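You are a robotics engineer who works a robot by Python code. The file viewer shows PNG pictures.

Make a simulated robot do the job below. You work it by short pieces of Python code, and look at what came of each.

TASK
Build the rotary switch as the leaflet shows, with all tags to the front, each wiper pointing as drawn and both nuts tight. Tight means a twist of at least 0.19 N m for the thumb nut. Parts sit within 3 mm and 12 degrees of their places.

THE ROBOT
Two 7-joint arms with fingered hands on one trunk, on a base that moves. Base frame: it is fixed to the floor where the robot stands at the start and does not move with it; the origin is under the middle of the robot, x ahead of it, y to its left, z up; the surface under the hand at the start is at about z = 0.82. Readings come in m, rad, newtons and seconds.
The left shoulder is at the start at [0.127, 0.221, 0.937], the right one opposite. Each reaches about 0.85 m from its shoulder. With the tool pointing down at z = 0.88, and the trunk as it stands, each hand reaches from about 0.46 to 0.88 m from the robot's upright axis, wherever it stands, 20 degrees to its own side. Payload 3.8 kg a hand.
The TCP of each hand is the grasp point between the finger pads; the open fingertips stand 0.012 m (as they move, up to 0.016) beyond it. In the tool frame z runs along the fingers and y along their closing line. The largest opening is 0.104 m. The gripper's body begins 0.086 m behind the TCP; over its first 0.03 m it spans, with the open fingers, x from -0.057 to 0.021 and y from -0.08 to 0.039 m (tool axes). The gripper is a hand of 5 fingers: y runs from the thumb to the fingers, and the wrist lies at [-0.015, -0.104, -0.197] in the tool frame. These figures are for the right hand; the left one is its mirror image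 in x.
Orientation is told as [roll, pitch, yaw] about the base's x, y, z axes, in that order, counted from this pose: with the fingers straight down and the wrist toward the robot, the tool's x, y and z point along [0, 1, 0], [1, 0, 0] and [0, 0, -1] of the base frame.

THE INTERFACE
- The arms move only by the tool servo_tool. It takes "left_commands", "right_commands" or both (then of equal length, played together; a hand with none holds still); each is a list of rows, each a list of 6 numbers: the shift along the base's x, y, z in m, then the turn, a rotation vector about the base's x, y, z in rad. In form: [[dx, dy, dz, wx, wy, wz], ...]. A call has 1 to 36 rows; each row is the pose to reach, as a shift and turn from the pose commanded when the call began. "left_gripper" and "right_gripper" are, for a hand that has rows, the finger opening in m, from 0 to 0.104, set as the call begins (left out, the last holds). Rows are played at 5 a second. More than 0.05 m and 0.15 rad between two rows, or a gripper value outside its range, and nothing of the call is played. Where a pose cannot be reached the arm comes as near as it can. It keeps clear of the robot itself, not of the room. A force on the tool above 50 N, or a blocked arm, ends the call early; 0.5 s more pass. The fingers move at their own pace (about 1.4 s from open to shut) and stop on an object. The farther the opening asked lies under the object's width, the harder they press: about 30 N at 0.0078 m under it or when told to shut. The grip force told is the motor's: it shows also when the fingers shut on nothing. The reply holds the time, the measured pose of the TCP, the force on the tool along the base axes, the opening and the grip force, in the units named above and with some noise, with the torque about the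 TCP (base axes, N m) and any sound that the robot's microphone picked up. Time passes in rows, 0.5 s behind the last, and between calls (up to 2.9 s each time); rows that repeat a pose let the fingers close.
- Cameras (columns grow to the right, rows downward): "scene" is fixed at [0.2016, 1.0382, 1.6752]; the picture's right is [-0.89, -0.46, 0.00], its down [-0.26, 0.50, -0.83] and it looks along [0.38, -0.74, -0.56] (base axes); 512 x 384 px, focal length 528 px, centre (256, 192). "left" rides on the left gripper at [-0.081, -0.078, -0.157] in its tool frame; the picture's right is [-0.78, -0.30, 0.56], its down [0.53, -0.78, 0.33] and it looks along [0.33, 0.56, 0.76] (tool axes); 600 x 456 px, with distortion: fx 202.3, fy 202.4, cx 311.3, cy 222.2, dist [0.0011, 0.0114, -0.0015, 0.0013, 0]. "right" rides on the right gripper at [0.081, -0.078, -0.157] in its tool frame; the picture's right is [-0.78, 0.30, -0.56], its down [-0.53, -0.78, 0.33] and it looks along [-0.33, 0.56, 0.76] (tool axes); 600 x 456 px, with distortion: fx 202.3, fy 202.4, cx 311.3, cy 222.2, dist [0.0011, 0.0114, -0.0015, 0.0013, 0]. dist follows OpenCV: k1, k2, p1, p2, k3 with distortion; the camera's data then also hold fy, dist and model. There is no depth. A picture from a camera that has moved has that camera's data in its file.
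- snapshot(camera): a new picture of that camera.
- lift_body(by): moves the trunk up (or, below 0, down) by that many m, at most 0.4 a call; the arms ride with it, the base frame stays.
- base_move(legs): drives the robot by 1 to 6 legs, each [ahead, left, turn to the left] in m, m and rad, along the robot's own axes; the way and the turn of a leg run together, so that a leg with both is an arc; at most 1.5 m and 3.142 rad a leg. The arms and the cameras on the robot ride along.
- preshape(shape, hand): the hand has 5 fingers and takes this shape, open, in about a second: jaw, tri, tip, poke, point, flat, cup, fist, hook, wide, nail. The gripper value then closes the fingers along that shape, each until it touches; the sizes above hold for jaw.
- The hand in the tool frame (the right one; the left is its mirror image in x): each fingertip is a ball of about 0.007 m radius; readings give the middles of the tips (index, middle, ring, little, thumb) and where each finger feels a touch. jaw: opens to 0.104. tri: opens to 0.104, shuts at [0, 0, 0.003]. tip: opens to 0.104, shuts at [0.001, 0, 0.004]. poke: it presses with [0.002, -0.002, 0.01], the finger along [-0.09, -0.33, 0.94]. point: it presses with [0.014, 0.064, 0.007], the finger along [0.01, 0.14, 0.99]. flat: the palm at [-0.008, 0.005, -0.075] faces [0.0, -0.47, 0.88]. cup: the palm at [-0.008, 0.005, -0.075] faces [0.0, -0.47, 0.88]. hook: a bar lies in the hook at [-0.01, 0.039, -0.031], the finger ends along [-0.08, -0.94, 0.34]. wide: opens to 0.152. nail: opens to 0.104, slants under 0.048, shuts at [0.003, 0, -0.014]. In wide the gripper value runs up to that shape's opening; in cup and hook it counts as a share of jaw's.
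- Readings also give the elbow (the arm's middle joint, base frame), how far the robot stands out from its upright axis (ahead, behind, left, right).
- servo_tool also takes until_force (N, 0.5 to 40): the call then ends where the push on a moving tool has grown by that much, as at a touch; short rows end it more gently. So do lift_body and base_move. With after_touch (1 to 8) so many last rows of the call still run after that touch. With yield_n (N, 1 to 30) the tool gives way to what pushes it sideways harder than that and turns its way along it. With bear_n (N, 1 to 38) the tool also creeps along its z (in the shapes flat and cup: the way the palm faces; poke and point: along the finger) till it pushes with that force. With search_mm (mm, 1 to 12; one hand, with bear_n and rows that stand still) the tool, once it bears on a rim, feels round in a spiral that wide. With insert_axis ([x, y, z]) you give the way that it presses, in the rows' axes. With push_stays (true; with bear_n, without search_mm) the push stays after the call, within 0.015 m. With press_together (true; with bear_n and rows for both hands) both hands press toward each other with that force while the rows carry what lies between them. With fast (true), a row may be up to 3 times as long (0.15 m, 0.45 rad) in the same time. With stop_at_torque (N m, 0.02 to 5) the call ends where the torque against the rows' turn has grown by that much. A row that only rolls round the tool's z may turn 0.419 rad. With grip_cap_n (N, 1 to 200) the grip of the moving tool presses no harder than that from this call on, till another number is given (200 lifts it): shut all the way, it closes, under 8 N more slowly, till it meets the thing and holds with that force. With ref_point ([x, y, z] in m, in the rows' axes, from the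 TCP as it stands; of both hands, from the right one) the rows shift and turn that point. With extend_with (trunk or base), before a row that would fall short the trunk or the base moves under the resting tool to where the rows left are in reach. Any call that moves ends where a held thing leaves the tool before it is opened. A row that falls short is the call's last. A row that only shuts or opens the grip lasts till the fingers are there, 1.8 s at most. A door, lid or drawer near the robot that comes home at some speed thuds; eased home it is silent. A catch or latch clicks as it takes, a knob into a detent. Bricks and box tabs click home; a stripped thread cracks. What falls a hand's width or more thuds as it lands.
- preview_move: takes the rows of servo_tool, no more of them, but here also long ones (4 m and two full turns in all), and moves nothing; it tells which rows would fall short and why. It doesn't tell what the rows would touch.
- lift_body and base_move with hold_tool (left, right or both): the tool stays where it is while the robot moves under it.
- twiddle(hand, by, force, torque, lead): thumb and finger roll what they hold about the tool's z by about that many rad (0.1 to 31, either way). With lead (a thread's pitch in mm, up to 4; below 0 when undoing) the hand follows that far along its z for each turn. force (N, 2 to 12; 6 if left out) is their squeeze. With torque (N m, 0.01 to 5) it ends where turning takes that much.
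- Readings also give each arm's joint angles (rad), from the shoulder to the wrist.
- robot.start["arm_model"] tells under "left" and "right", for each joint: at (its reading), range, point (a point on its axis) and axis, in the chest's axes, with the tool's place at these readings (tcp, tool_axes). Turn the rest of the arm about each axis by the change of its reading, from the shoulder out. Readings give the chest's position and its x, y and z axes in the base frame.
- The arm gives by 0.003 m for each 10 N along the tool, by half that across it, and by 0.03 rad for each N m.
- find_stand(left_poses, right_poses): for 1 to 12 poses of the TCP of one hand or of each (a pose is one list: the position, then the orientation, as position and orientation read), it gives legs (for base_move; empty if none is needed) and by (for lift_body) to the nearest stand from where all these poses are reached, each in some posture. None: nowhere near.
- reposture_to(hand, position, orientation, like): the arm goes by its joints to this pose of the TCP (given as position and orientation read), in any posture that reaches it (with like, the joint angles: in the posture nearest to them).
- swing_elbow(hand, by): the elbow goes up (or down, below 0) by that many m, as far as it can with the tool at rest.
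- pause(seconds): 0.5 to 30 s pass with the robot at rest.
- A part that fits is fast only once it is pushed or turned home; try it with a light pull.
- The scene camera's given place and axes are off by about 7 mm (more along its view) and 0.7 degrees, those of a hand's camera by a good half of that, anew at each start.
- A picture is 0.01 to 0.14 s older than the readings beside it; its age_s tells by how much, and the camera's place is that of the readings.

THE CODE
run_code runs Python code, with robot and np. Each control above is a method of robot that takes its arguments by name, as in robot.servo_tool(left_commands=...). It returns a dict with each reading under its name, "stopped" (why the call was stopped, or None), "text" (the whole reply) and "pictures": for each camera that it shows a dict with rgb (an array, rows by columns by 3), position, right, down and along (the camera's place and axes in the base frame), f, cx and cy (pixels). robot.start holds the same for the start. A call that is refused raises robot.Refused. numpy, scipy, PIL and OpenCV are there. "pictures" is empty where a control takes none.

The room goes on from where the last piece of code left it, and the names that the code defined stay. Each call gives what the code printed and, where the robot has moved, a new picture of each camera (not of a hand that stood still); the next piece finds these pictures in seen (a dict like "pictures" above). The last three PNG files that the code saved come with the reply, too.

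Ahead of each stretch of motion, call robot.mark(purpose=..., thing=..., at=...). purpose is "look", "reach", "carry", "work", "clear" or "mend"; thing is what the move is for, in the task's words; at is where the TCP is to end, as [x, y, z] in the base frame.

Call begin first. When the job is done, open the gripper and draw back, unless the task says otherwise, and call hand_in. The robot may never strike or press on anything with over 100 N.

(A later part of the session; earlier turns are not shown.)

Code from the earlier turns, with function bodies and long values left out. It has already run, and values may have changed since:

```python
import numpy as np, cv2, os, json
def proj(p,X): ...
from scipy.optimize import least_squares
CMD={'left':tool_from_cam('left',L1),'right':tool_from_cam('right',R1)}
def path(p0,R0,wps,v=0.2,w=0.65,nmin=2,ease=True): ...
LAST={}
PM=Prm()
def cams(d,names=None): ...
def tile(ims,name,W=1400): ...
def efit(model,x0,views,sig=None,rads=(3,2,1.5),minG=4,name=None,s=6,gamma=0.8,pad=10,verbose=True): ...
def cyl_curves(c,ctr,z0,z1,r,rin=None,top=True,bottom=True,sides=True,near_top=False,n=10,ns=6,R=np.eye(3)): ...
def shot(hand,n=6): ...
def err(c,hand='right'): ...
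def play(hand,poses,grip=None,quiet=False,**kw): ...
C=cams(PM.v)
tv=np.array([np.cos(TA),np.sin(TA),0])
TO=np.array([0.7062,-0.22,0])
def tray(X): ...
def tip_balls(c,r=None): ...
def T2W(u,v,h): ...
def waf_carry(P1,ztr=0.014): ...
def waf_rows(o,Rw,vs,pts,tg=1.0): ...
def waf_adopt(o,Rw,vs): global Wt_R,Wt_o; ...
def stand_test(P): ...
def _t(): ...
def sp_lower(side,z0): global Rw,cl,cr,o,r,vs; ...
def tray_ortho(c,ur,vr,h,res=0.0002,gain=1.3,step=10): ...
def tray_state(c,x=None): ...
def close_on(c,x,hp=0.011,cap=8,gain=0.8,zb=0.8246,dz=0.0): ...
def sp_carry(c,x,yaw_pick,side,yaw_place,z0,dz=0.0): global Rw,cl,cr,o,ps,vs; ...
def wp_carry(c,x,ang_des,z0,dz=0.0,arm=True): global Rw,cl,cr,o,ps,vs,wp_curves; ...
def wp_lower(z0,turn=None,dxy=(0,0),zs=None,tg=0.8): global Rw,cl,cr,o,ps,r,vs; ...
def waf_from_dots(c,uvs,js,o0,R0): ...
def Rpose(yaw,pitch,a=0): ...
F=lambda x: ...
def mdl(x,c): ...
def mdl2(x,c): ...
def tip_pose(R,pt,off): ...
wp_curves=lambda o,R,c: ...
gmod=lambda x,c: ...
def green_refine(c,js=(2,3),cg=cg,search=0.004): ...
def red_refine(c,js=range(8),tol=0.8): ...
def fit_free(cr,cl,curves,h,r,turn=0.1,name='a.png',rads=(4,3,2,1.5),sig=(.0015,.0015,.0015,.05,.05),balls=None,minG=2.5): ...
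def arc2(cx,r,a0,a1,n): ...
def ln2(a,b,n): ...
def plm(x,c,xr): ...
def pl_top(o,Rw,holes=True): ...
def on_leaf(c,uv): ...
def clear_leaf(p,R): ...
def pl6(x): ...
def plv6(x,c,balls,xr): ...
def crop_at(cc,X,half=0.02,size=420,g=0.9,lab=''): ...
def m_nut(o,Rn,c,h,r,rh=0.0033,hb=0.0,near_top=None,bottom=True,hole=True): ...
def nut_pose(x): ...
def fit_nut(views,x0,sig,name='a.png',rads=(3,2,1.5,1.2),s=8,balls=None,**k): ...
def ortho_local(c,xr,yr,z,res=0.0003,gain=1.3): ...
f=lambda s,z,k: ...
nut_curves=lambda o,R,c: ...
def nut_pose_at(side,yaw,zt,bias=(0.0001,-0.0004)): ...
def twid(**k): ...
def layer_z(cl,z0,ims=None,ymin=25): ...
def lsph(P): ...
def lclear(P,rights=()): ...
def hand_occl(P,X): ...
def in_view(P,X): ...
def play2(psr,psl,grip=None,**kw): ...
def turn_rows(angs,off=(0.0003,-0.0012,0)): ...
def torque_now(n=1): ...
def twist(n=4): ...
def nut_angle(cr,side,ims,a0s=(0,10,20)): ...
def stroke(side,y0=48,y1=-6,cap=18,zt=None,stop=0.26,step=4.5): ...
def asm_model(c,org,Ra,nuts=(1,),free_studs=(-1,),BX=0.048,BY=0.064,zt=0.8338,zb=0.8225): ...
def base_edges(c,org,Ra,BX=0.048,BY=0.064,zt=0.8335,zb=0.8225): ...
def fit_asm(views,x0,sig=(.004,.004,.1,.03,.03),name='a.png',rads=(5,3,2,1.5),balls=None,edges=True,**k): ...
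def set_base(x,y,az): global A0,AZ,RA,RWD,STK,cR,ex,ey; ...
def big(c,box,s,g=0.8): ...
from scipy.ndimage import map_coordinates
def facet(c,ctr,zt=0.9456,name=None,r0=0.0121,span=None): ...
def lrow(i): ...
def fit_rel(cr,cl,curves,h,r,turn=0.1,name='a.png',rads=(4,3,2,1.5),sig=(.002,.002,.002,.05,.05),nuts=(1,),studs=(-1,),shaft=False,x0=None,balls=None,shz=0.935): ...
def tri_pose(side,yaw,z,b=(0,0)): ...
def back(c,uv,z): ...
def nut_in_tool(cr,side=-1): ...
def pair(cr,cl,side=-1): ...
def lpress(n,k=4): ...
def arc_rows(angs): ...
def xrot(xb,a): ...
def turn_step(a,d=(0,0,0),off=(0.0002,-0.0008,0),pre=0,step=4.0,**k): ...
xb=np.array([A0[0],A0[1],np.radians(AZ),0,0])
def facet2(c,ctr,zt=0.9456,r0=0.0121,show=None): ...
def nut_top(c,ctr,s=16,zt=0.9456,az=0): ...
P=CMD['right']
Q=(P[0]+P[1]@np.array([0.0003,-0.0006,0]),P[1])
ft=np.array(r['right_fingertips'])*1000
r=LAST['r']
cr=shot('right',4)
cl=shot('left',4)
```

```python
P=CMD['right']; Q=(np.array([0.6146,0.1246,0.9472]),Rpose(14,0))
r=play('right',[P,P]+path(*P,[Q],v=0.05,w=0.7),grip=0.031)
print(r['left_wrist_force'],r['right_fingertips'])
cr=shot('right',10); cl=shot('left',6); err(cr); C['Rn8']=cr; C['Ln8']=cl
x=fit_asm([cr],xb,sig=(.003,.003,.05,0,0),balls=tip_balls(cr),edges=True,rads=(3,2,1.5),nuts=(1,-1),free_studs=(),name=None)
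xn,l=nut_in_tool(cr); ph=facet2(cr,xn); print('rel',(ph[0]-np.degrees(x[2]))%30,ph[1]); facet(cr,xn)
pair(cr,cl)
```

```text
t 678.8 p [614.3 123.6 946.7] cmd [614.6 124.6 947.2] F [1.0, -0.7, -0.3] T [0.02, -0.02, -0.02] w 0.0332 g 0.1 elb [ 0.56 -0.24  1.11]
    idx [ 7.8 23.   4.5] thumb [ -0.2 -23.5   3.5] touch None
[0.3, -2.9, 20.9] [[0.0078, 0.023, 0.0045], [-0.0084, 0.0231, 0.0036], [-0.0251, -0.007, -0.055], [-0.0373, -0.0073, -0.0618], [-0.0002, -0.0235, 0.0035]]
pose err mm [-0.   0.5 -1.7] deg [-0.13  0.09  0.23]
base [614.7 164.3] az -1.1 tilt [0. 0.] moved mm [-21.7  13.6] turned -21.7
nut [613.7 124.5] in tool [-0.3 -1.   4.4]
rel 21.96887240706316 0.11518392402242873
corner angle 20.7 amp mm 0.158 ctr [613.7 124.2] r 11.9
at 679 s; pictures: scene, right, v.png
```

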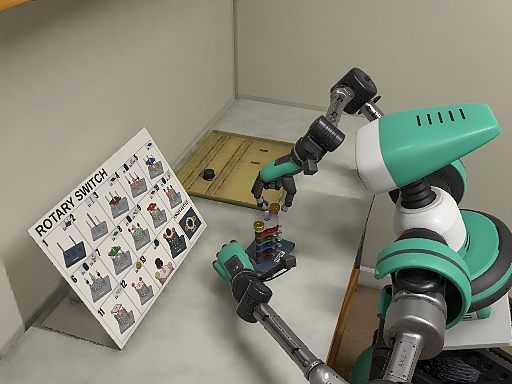

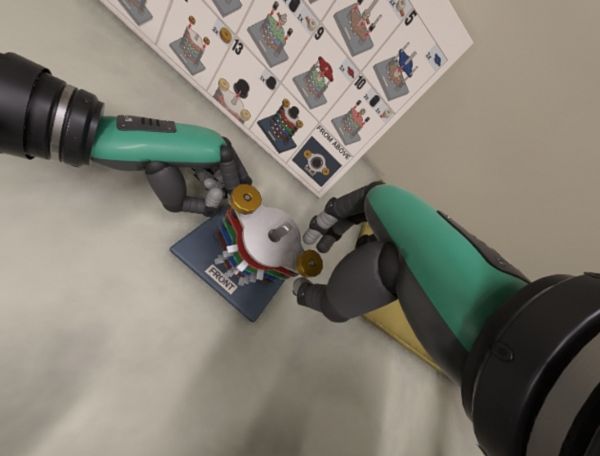

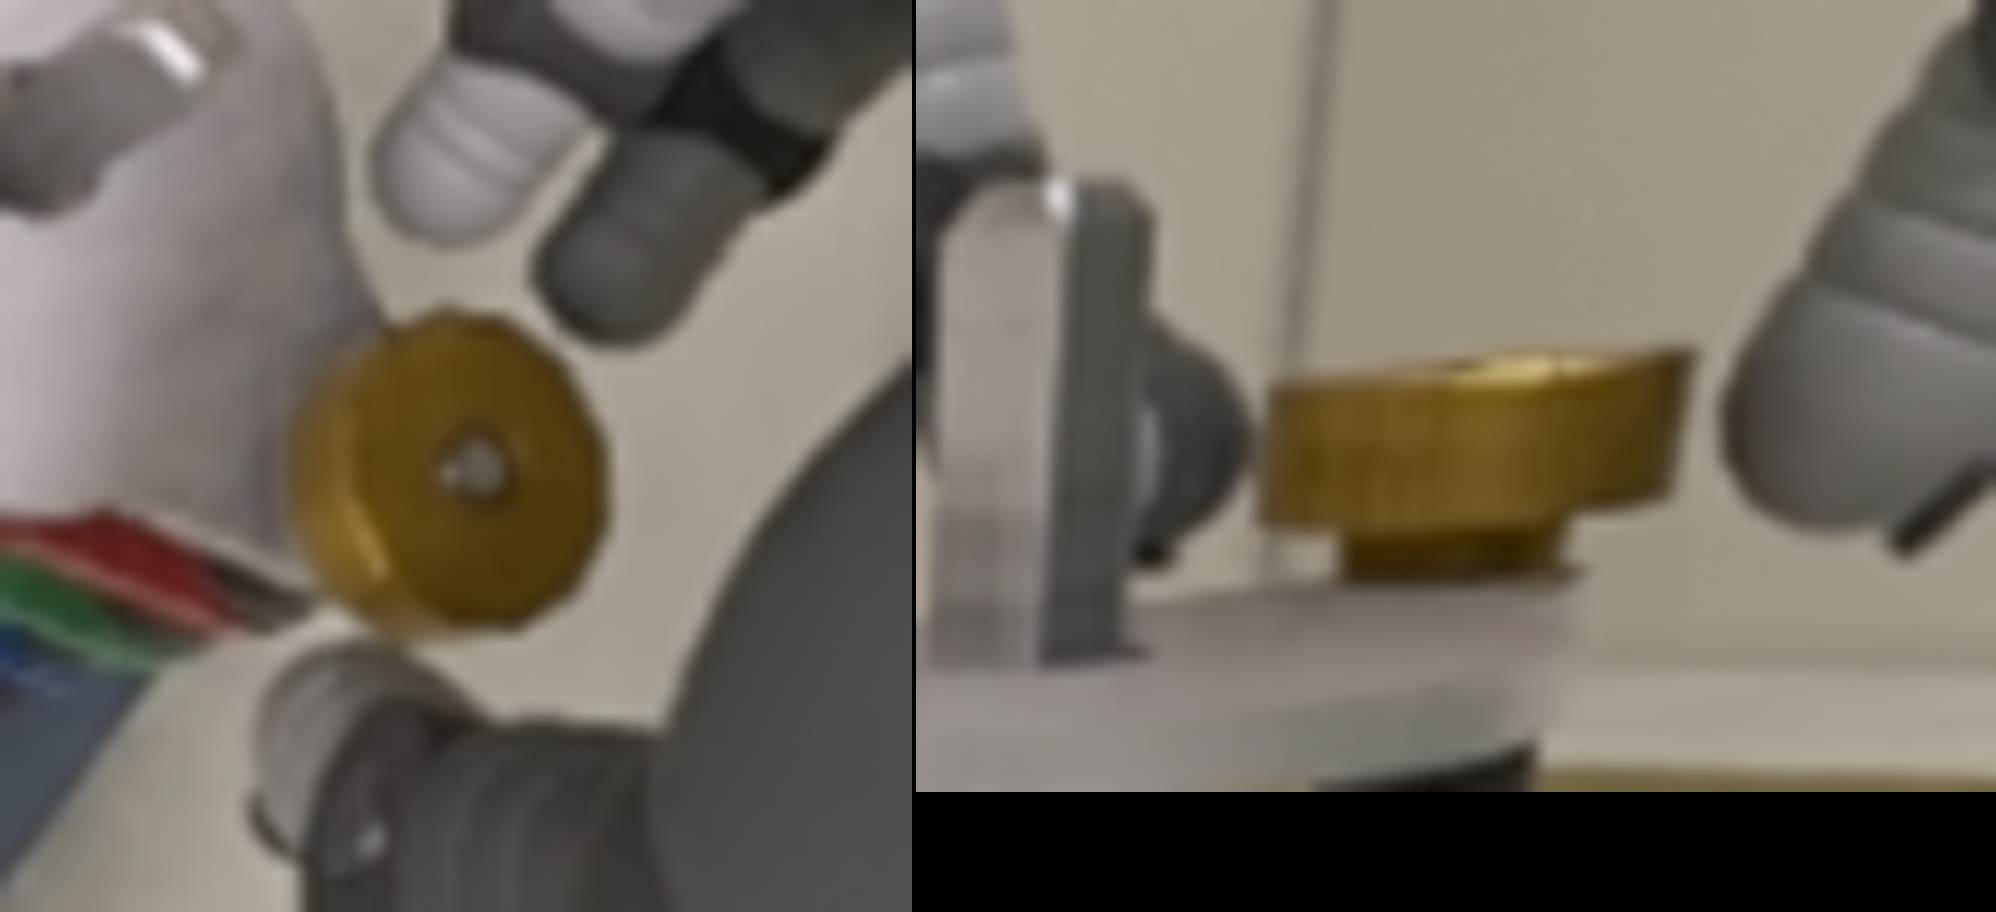

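```python
def facet3(c,zt=0.9456,r0=0.0121,arc_=(-150,-55)):
    """phase of the corners on the free arc, in tool angle (deg from tool +y, seen from above ccw)"""
    p,R=c['tool']; yaw=np.degrees(np.arctan2(R[1,1],R[0,1])); img=c['f32'].mean(2)
    a=np.radians(np.arange(arc_[0],arc_[1],2.)); th=a+np.radians(yaw); rs=np.linspace(r0-0.0035,r0+0.0035,71); zt=p[2]-0.0008
    Pts=np.stack([p[0]+np.outer(np.cos(th),rs),p[1]+np.outer(np.sin(th),rs),np.full((len(th),len(rs)),zt)],-1)
    u=proj(c,Pts.reshape(-1,3)); I=map_coordinates(img,[u[:,1],u[:,0]],order=3).reshape(len(th),-1); G=np.gradient(I,axis=1); gm=G.max(1)
    W=np.clip(G-0.5*gm[:,None],0,None)+1e-9; re=(W*rs).sum(1)/W.sum(1); w=(gm>0.55*np.median(gm))*1.
    X=np.c_[re*np.cos(a),re*np.sin(a)]
    def f(z):
        d=X-z[:2]; an=np.arctan2(d[:,1],d[:,0]); e=np.hypot(*d.T)-(r0-0.0001+0.00016*np.cos(12*(an-z[2]))); return e*w/0.0001
    sol=sorted([least_squares(f,[0,0,np.radians(k)],loss='soft_l1',x_scale=[.001,.001,.1]) for k in (0,10,20)],key=lambda o:o.cost)[0]
    ph=np.degrees(sol.x[2])%30; print('facets in tool %.1f  world %.1f  cost %.0f ctr'%(ph,(ph+yaw)%30,sol.cost),(sol.x[:2]*1000).round(1)); return ph
facet3(cr)
STEP=[cr]
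P=CMD['right']; Q=(P[0]+P[1]@np.array([0.0002,-0.0008,0])+[0,0.0003,0],P[1])
r=play('right',[Q,Q,Q],grip=0.0,grip_cap_n=13)
ft=np.array(r['right_fingertips'])*1000; print(ft[[0,1,4]].tolist())
cr=shot('right',6); STEP.append(cr); facet3(cr)
if abs(ft[4,0])<3 and np.linalg.norm(r['right_wrist_force'])<5:
    r=turn_step(16,off=(-0.0002,0.0,0),stop_at_torque=0.26,grip=0.0,grip_cap_n=16)
    twist(2); print(LAST['r']['right_touch'])
cr=shot('right',6); cl=shot('left',4); STEP.append(cr); facet3(cr); pair(cr,cl)
```

```text
facets in tool 5.0  world 19.2  cost 16 ctr [-0.6 -1. ]
t 680.6 p [613.6 124.8 945.7] cmd [613.8 124.9 947.2] F [0.37, 0.75, 0.29] T [-0.02, -0.03, 0.02] w 0.0181 g 8.9 elb [ 0.56 -0.24  1.1 ]
    idx [ 8.  14.   3.7] thumb [  0.9 -18.2   3.1] touch [[0.0049, 0.0097, 0.0039], [-0.0054, 0.0125, 0.0043], None, None, [-0.0014, -0.0118, 0.0028]]
[[8.0, 14.0, 3.7], [-8.5, 15.8, 3.6], [0.9, -18.2, 3.1]]
facets in tool 5.9  world 20.2  cost 8 ctr [ 0.6 -1.7]
t 681.9 p [614.8 125.6 944.8] cmd [613.8 124.9 947.2] F [0.8, 2.4, -0.7] T [0.01, -0.01, 0.1] w 0.0179 g 15.9 elb [ 0.55 -0.21  1.12]
    idx [ 8.8 12.3  2.6] thumb [ -1.7 -17.5   1.5] touch [[0.0056, 0.0081, 0.0029], [-0.0059, 0.0114, 0.0041], None, None, [-0.0029, -0.0124, 0.0023]]
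yaw -1.8 tips [[8.8, 12.3, 2.6], [-7.6, 16.2, 4.0], [-1.7, -17.5, 1.5]] left [-0.2, -0.3, 21.7] None
torque [0.08 0.11] mean [-0.005 -0.02   0.095] F [-0.94, 2.4, 0.21] g 15.8 [[9.2, 13.2, 3.1], [-1.0, -16.0, 2.1]]
[[0.0059, 0.0103, 0.0027], [-0.0073, 0.0118, 0.0039], None, None, [-0.0011, -0.0113, 0.0021]]
facets in tool 22.5  world 20.7  cost 10 ctr [ 1.1 -2.3]
at 683 s; pictures: scene, right, v.png
```

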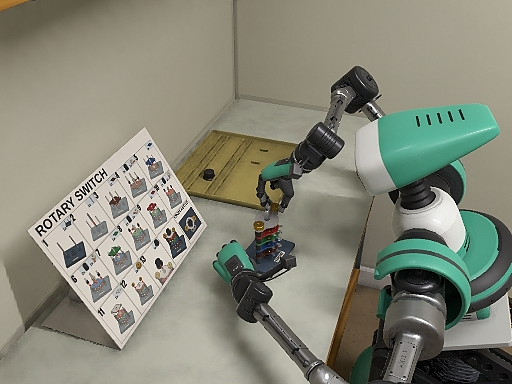

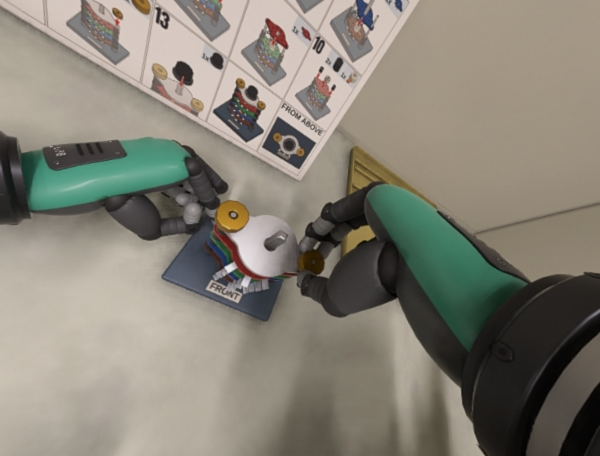

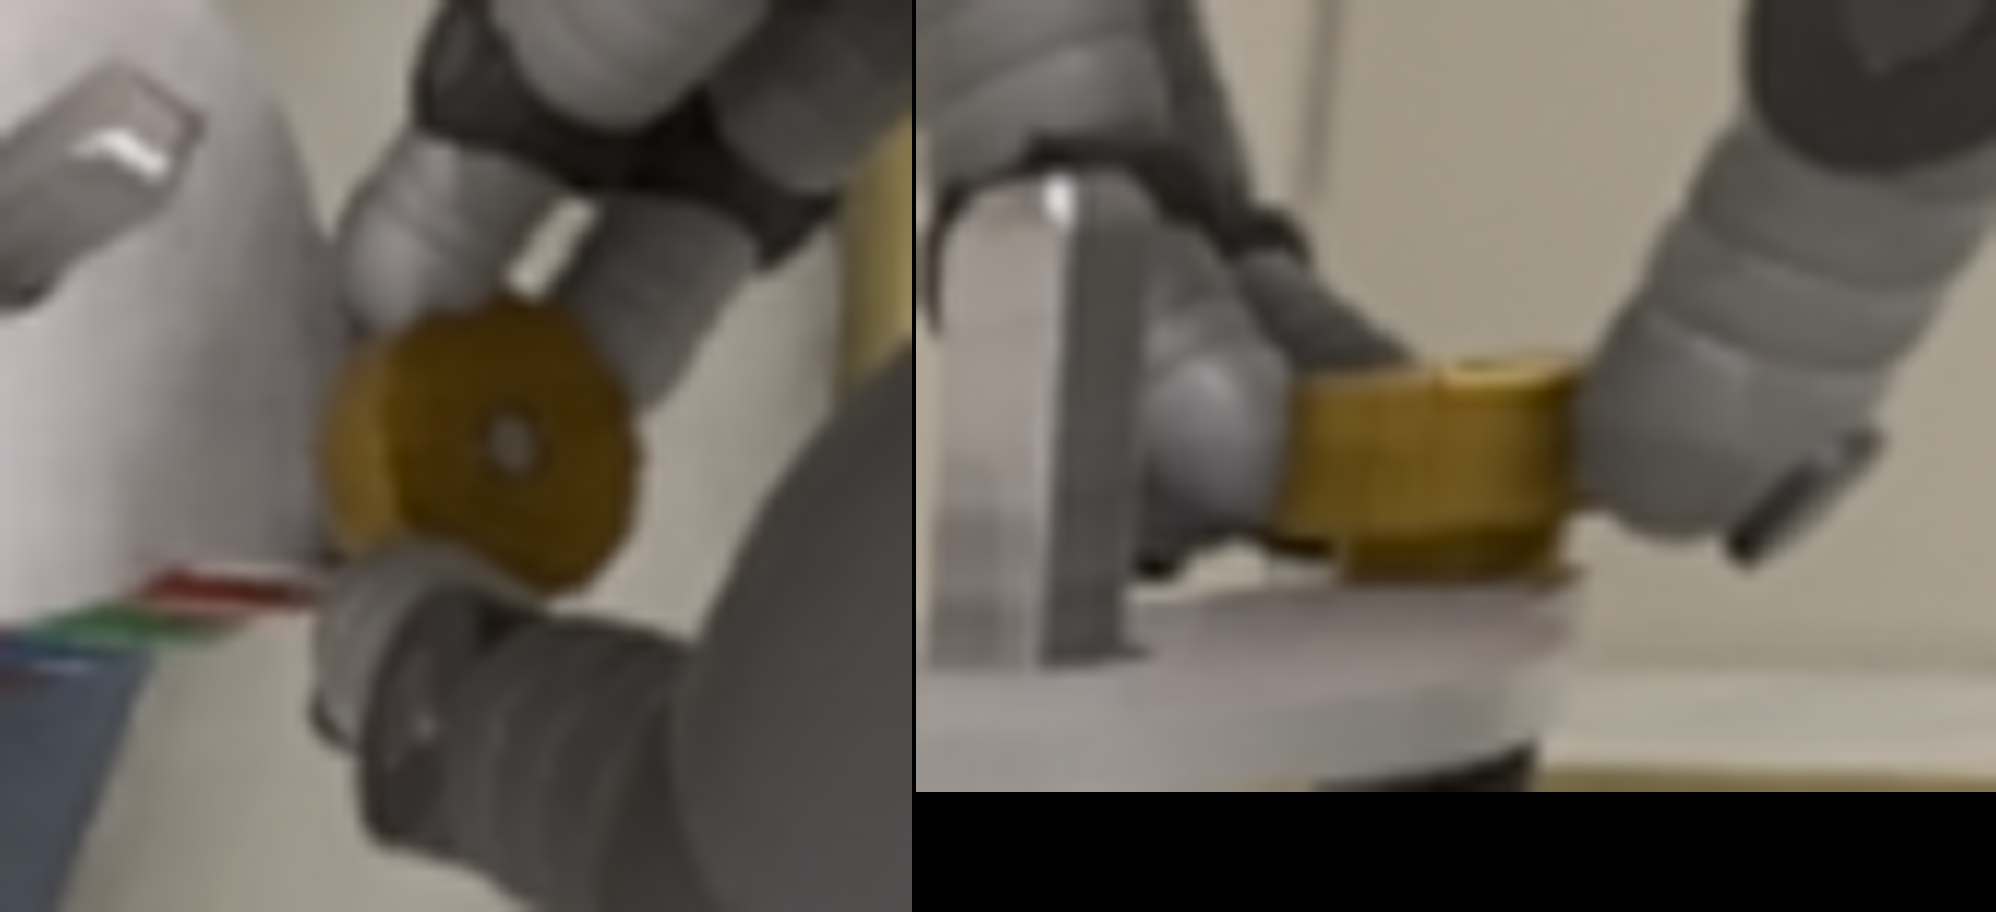

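```python
r=turn_step(15,off=(-0.0002,0.0,0),stop_at_torque=0.18)
twist(2); r=LAST['r']; print(r['right_touch'],np.round(np.array(r['right_fingertips'])[[0,1,4]]*1000,1).tolist())
cr=shot('right',6); cl=shot('left',4); STEP.append(cr); facet3(cr)
tile([big(c,(275,225,345,300),7) for c in STEP],'v.png',W=2000)
```

```text
t 684.3 p [615.5 125.8 945. ] cmd [613.9 124.9 947.2] F [-0.1, 4.0, -0.4] T [0.02, -0.02, 0.23] w 0.0182 g 16.6 elb [ 0.55 -0.19  1.13]
    idx [ 8.7 11.8  2.2] thumb [ -1.  -16.    2.1] touch [[0.0059, 0.0097, 0.0026], [-0.0061, 0.0126, 0.0048], None, None, [-0.001, -0.0111, 0.0018]]
yaw -16.4 tips [[8.7, 11.8, 2.2], [-9.0, 15.7, 4.2], [-1.0, -16.0, 2.1]] left [-0.1, -3.5, 21.4] None
torque [0.2  0.18] mean [ 0.005 -0.025  0.19 ] F [-0.45, 3.81, -0.11] g 16.1 [[8.7, 11.8, 2.2], [0.3, -16.0, 2.4]]
[[0.0048, 0.0108, 0.0033], [-0.0082, 0.0111, 0.0035], None, None, [-0.0006, -0.0112, 0.0017]] [[8.7, 11.8, 2.2], [-8.4, 15.6, 2.5], [0.3, -16.0, 2.4]]
facets in tool 2.8  world 16.5  cost 18 ctr [ 0.9 -3.1]
at 685 s; pictures: scene, right, v.png
```

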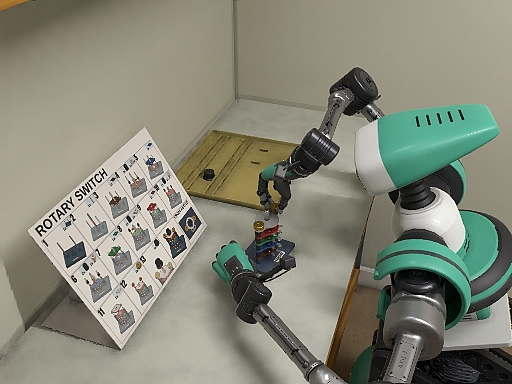

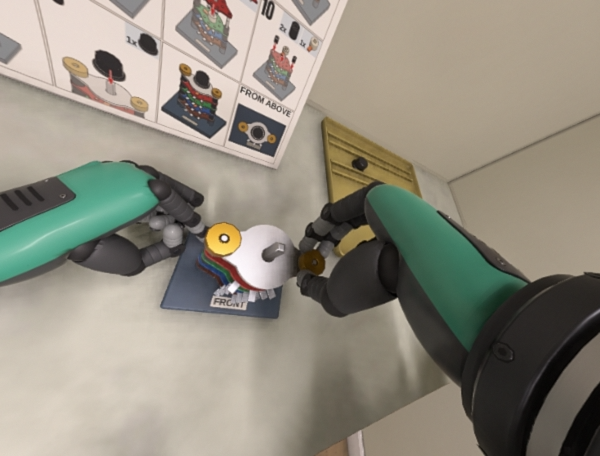

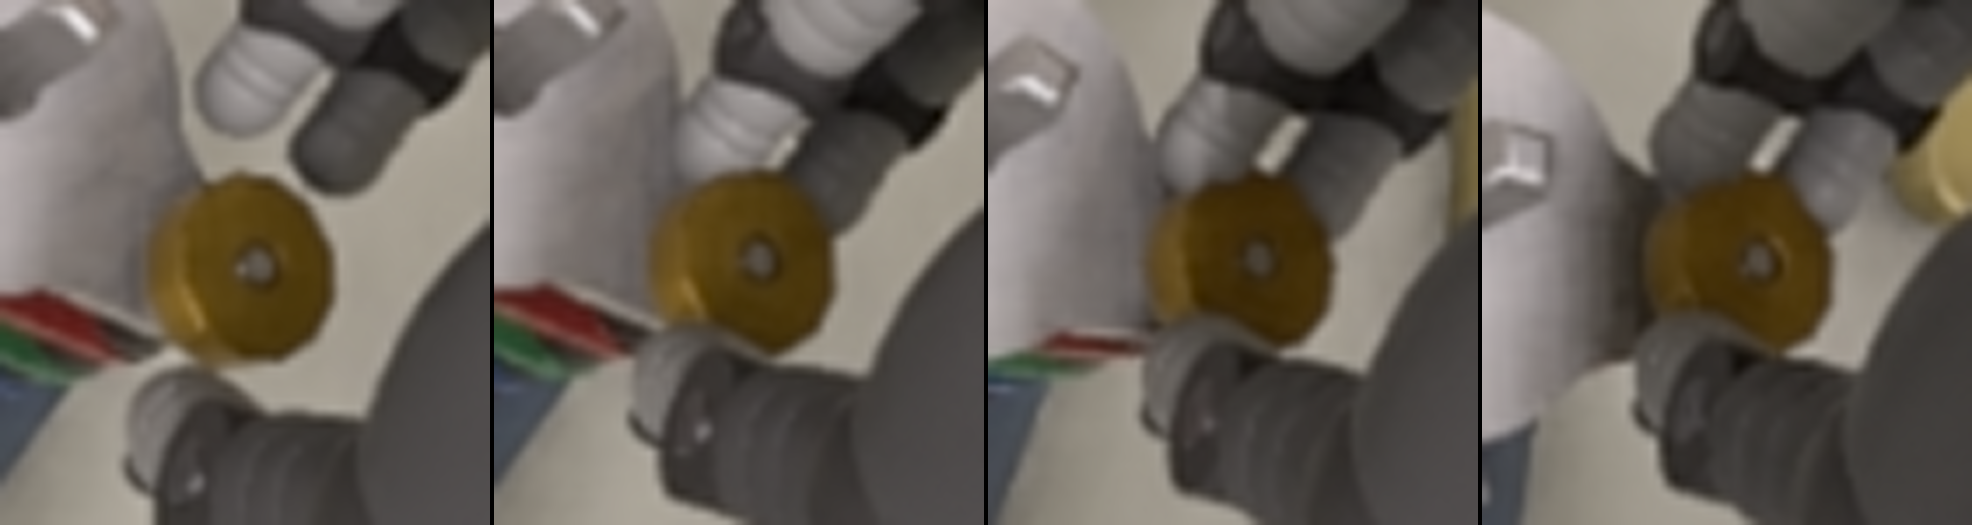

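```python
r=turn_step(12,d=(0,0.0006,0),off=(-0.0002,0.0,0),pre=1,grip=0.0,grip_cap_n=21,stop_at_torque=0.12)
twist(3); r=LAST['r']; print(r['right_touch'],np.round(np.array(r['right_fingertips'])[[0,1,4]]*1000,1).tolist())
cr=shot('right',6); cl=shot('left',4); STEP.append(cr); facet3(cr); pair(cr,cl)
```

```text
t 686.6 p [614.6 126.9 945. ] cmd [613.9 125.5 947.2] F [0.5, 3.9, -2.2] T [0.03, -0.03, 0.22] w 0.0159 g 21.4 elb [ 0.54 -0.16  1.13]
    idx [ 8.4 12.5  3.1] thumb [  0.6 -16.7   2.5] touch [[0.0057, 0.0098, 0.0032], [-0.0075, 0.0117, 0.0036], None, None, [0.0014, -0.0113, 0.0022]]
yaw -28.3 tips [[8.4, 12.5, 3.1], [-8.5, 16.5, 3.9], [0.6, -16.7, 2.5]] left [2.1, -4.4, 20.1] None
torque [0.19 0.21 0.21] mean [ 0.037 -0.013  0.203] F [0.79, 4.31, -1.59] g 21.2 [[9.3, 12.0, 3.3], [0.6, -16.7, 2.5]]
[[0.005, 0.0101, 0.0031], [-0.0066, 0.0119, 0.0042], None, None, [0.0011, -0.0111, 0.0016]] [[9.3, 12.0, 3.3], [-8.5, 16.5, 3.9], [0.6, -16.7, 2.5]]
facets in tool 4.9  world 6.5  cost 7 ctr [ 0.6 -3.1]
at 688 s; pictures: scene, right, v.png
```

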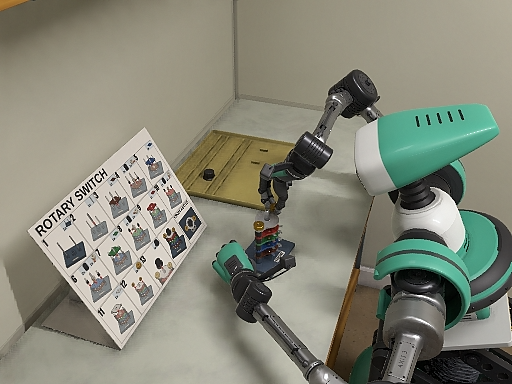

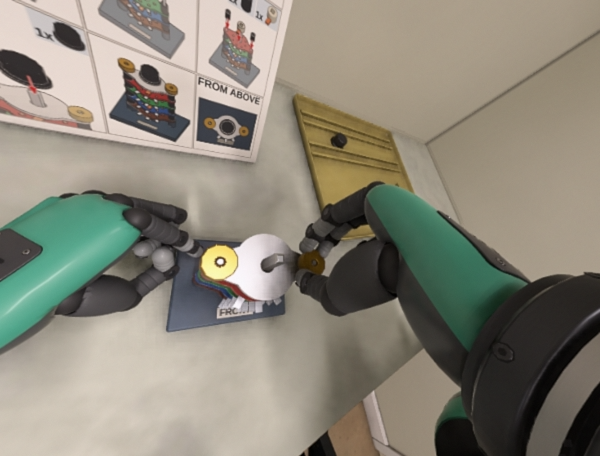

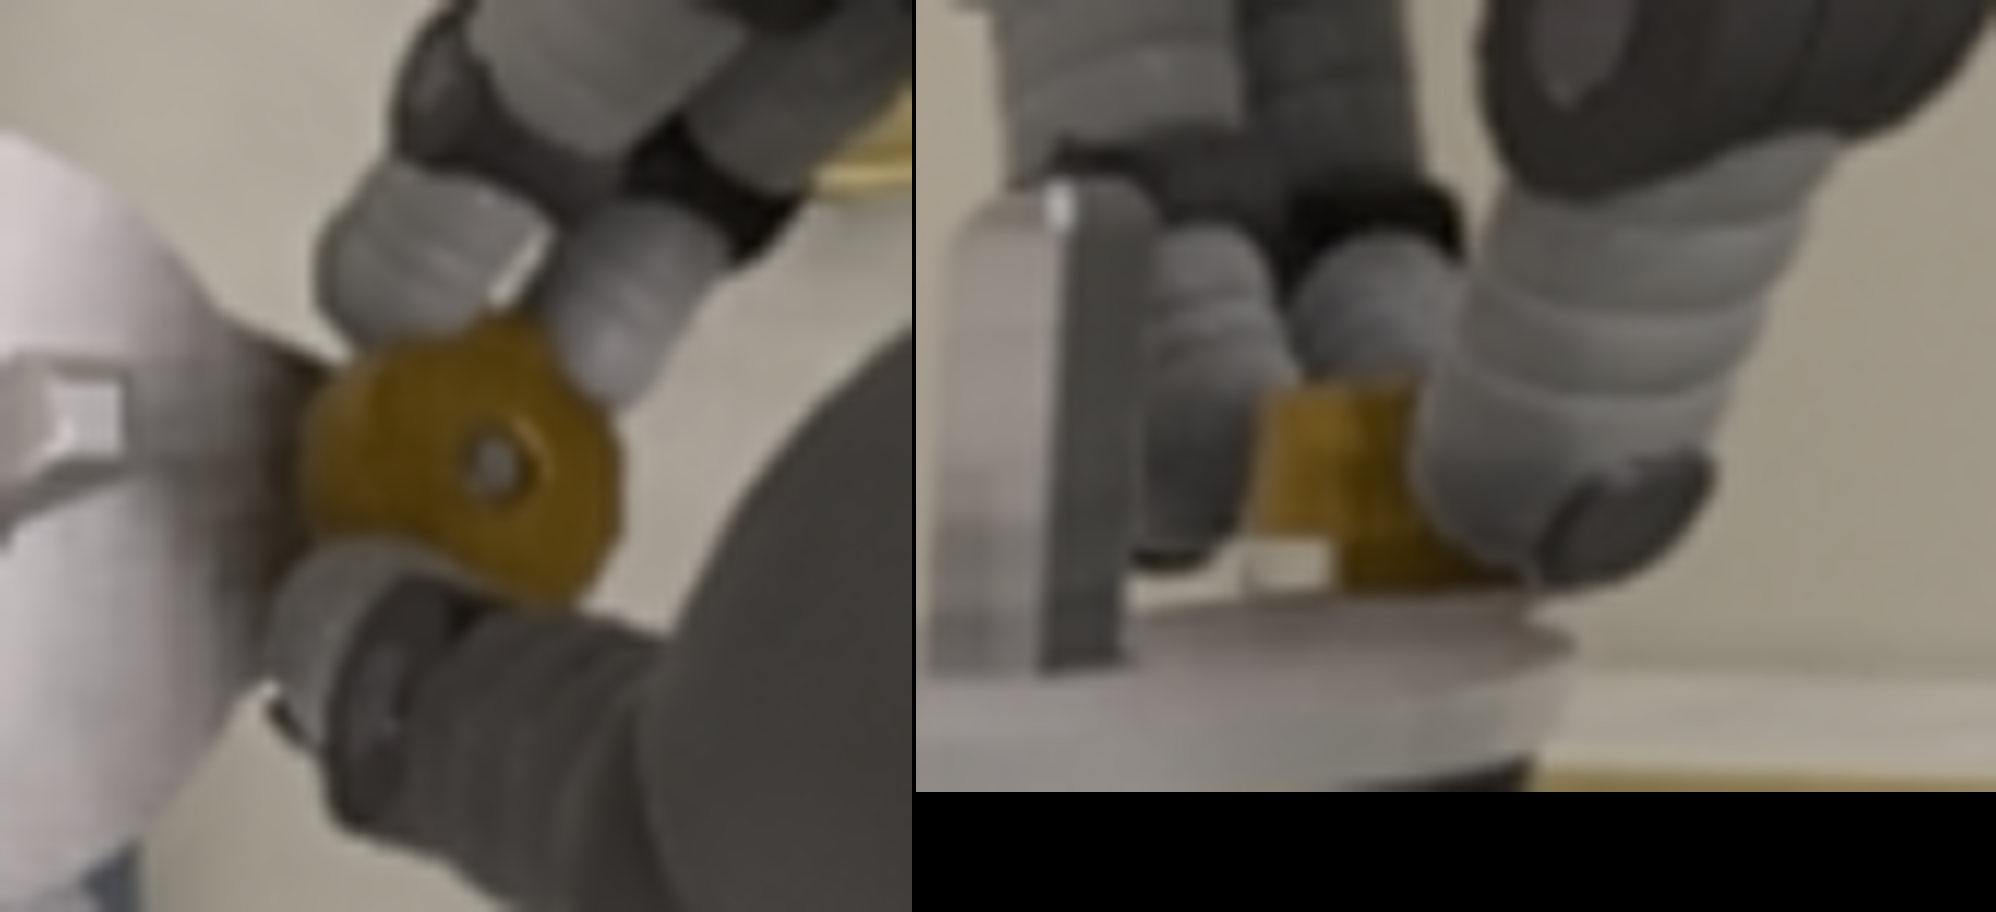

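```python
r=turn_step(17,d=(0.0001,0.0006,-0.0002),off=(-0.0008,0.0,0),grip=0.0,grip_cap_n=23,stop_at_torque=0.12)
twist(4); r=LAST['r']; print(r['right_touch'],np.round(np.array(r['right_fingertips'])[[0,1,4]]*1000,1).tolist())
cr=shot('right',6); cl=shot('left',4); STEP.append(cr); facet3(cr); pair(cr,cl)
x=fit_asm([cr],xb,sig=(.003,.003,.05,0,0),balls=tip_balls(cr),edges=True,rads=(3,2,1.5),nuts=(1,),free_studs=(),name=None)
```

```text
t 689.7 p [616.3 126.8 944.7] cmd [614.2 125.9 947. ] F [4.4, 4.9, -0.6] T [0.02, -0.02, 0.27] w 0.0157 g 23.2 elb [ 0.53 -0.14  1.14]
    idx [ 8.1 11.6  2.4] thumb [ -0.9 -15.6   2.7] touch [[0.0055, 0.0097, 0.0035], [-0.008, 0.012, 0.0051], None, None, [-0.0017, -0.0119, 0.003]]
yaw -45.4 tips [[8.1, 11.6, 2.4], [-8.5, 16.5, 3.9], [-0.9, -15.6, 2.7]] left [3.2, -4.0, 19.2] None
torque [0.27 0.29 0.26 0.22] mean [-0.012 -0.035  0.26 ] F [4.06, 3.57, -0.33] g 23.3 [[9.2, 10.8, 3.6], [1.0, -16.6, 2.4]]
[[0.0061, 0.0102, 0.0026], [-0.0068, 0.0119, 0.0041], None, None, [0.0001, -0.0108, 0.0014]] [[9.2, 10.8, 3.6], [-7.6, 16.5, 3.6], [1.0, -16.6, 2.4]]
facets in tool 9.0  world 23.6  cost 9 ctr [ 0.6 -3.3]
base [615.  163.1] az -0.58 tilt [0. 0.] moved mm [-21.4  12.5] turned -21.2
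at 692 s; pictures: scene, right, v.png
```

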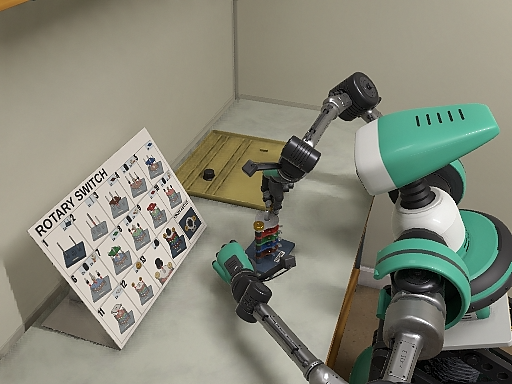

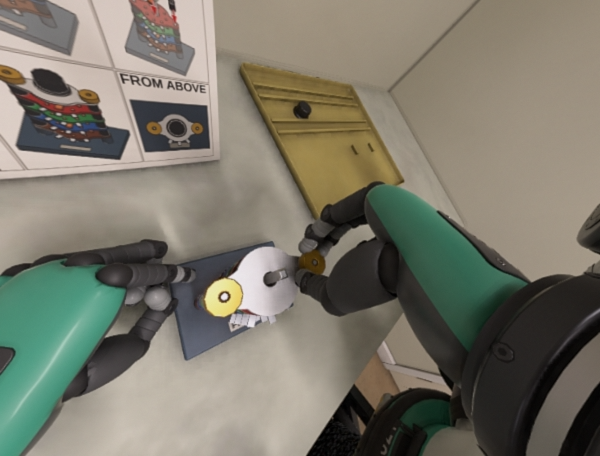

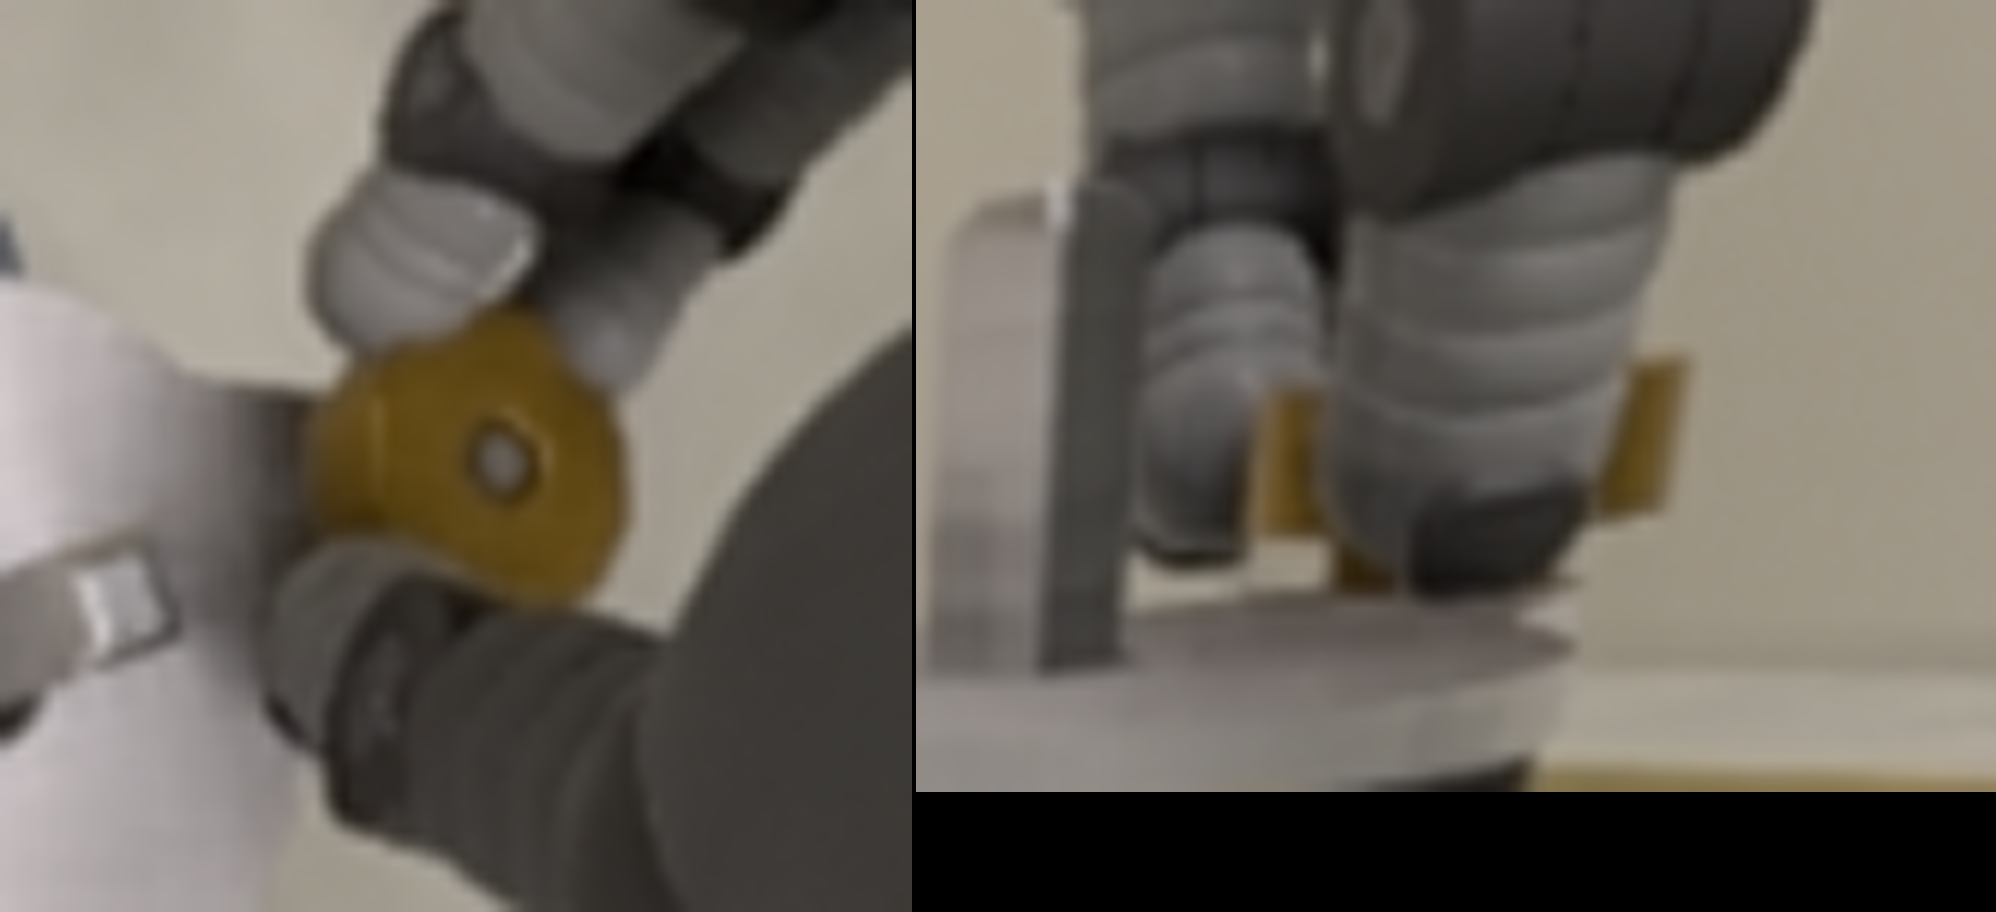

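```python
C['Rn9']=cr; C['Ln9']=cl
ims=[]
for k,box,s in (('Rn5',(0,20,275,175),7),):
    ims.append(big(C[k],box,s,g=0.55))
ims.append(big(C['Ln9'],(90,175,200,290),8,g=0.5))
ims.append(big(C['Rn9'],(0,60,220,170),5,g=0.55))
tile(ims,'v.png',W=2000)
ims=[]
XK=T2W(120,228,10)
for k in ['R22','Rg','Rd','Rd2','Rn2','R18','R20']:
    c=C[k]
    if 'tool' not in c:
        try: c=cams(PM.v,[k])[k]
        except Exception as e: continue
    u=proj(c,XK).astype(int); d=np.linalg.norm(c['position']-XK); h=int(0.033*202/d*1.15); print(k,u,d.round(3))
    if h<u[0]<600-h and h<u[1]<456-h: ims.append(big(c,(u[0]-h,u[1]-h,u[0]+h,u[1]+h),620/(2*h),g=0.5))
tile(ims,'w.png',W=1900)
```

```text
R22 [221 209] 0.17
Rg [248 201] 0.14
Rd [308 357] 0.2
Rd2 [318 357] 0.19
Rn2 [226 120] 0.288
R18 [-84 396] 0.178
R20 [-96 408] 0.176
at 692 s; pictures: w.png
```

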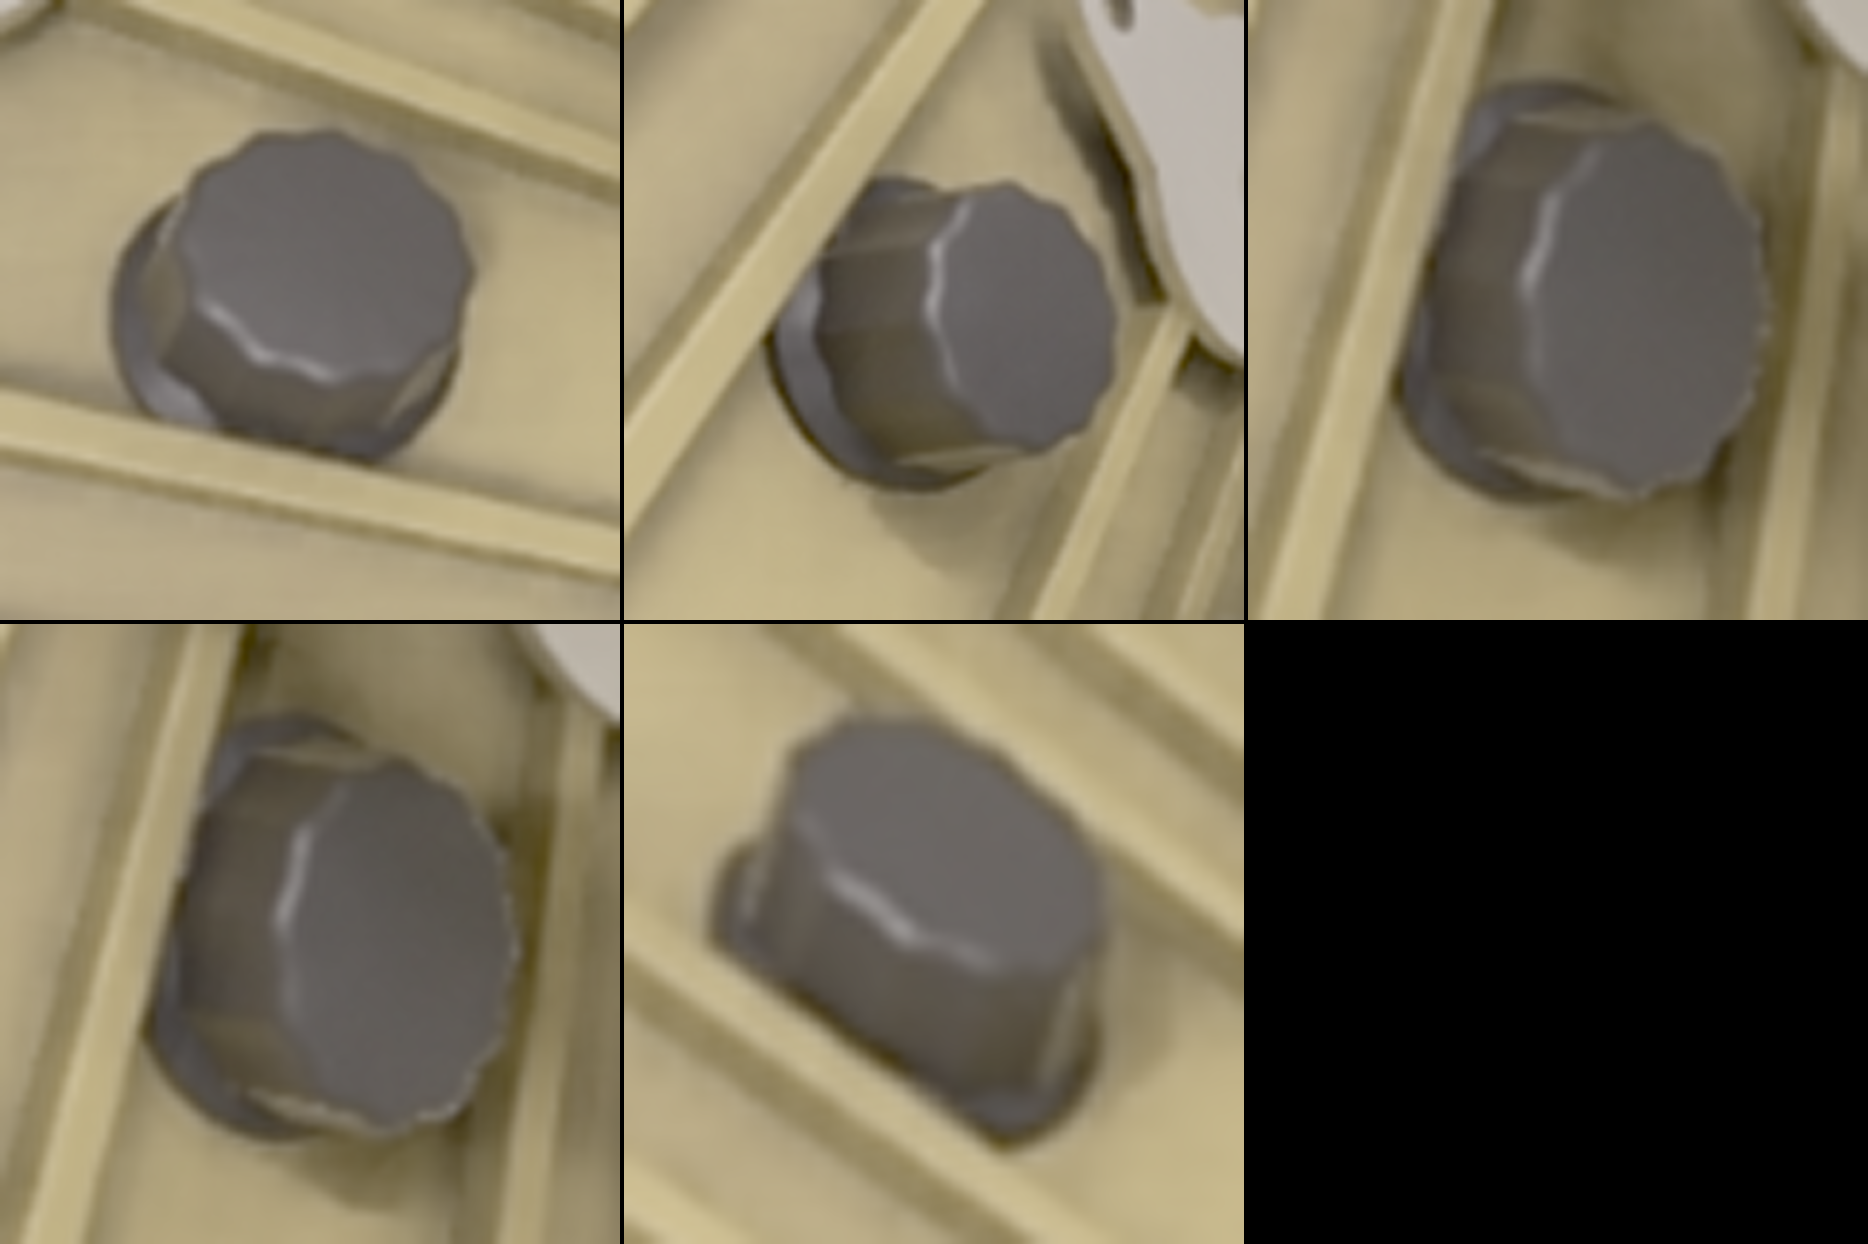

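```python
tile([big(C['Rn5'],(0,20,275,175),6,g=0.55),big(C['Ln9'],(90,175,200,290),7,g=0.5),big(C['Rn9'],(0,60,220,170),4,g=0.55)],'l.png',W=1900)
def m_knob(o,Rk,c,h=0.022,r=0.0152,rs=0.018,hs=0.003,skirt=True,under=False):
    out=cyl_curves(c,o,hs,h,r,top=True,bottom=False,sides=True,R=Rk,n=14,ns=7)
    if skirt: out+=cyl_curves(c,o,0,hs,rs,top=False,bottom=True,sides=False,R=Rk,n=14)
    return out
VK=[C[k] for k in ('R22','Rg','Rd','Rd2')]
def mk(x,c):
    o=np.array([x[0],x[1],0.8246]); out=[]
    for q in m_knob(o,np.eye(3),c,x[2],x[3],x[4],x[5]):
        # hide what lies behind the front rail
        d=q-c['position']; t=(0.8324-c['position'][2])/d[:,2]; Q=c['position']+d*t[:,None]; vv=(Q-TO)@tv*1000
        out.append(q)
    return out
XK0=np.r_[T2W(120,229,0)[:2],0.022,0.0152,0.018,0.003]
for c in VK: 
    xk=efit(mk,XK0,[c],[.004,.004,.003,.001,.001,0],rads=(4,3,2,1.5))
xk=efit(mk,XK0,VK,[.004,.004,.003,.001,.001,0],rads=(4,3,2,1.5),name='k.png',s=9); print(tray(xk))
```

```text
[914.6 -69.4  22.5  16.6  18.    3. ] +- [0.5 0.2 1.  0.1 0.4 0. ] rms 0.25
[918.5 -67.5  20.3  14.8  19.4   3. ] +- [0.2 0.3 0.4 0.1 0.3 0. ] rms 0.24
[912.6 -69.3  22.5  16.7  16.    3. ] +- [0.4 0.2 0.8 0.1 0.3 0. ] rms 0.26
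[915.7 -70.5  25.1  15.9  18.3   3. ] +- [0.9 0.3 1.1 0.2 0.8 0. ] rms 0.22
[915.8 -69.5  21.2  16.7  18.9   3. ] +- [0.1 0.1 0.2 0.1 0.1 0. ] rms 0.28
[120.2206 228.2579]
at 692 s; pictures: l.png
```

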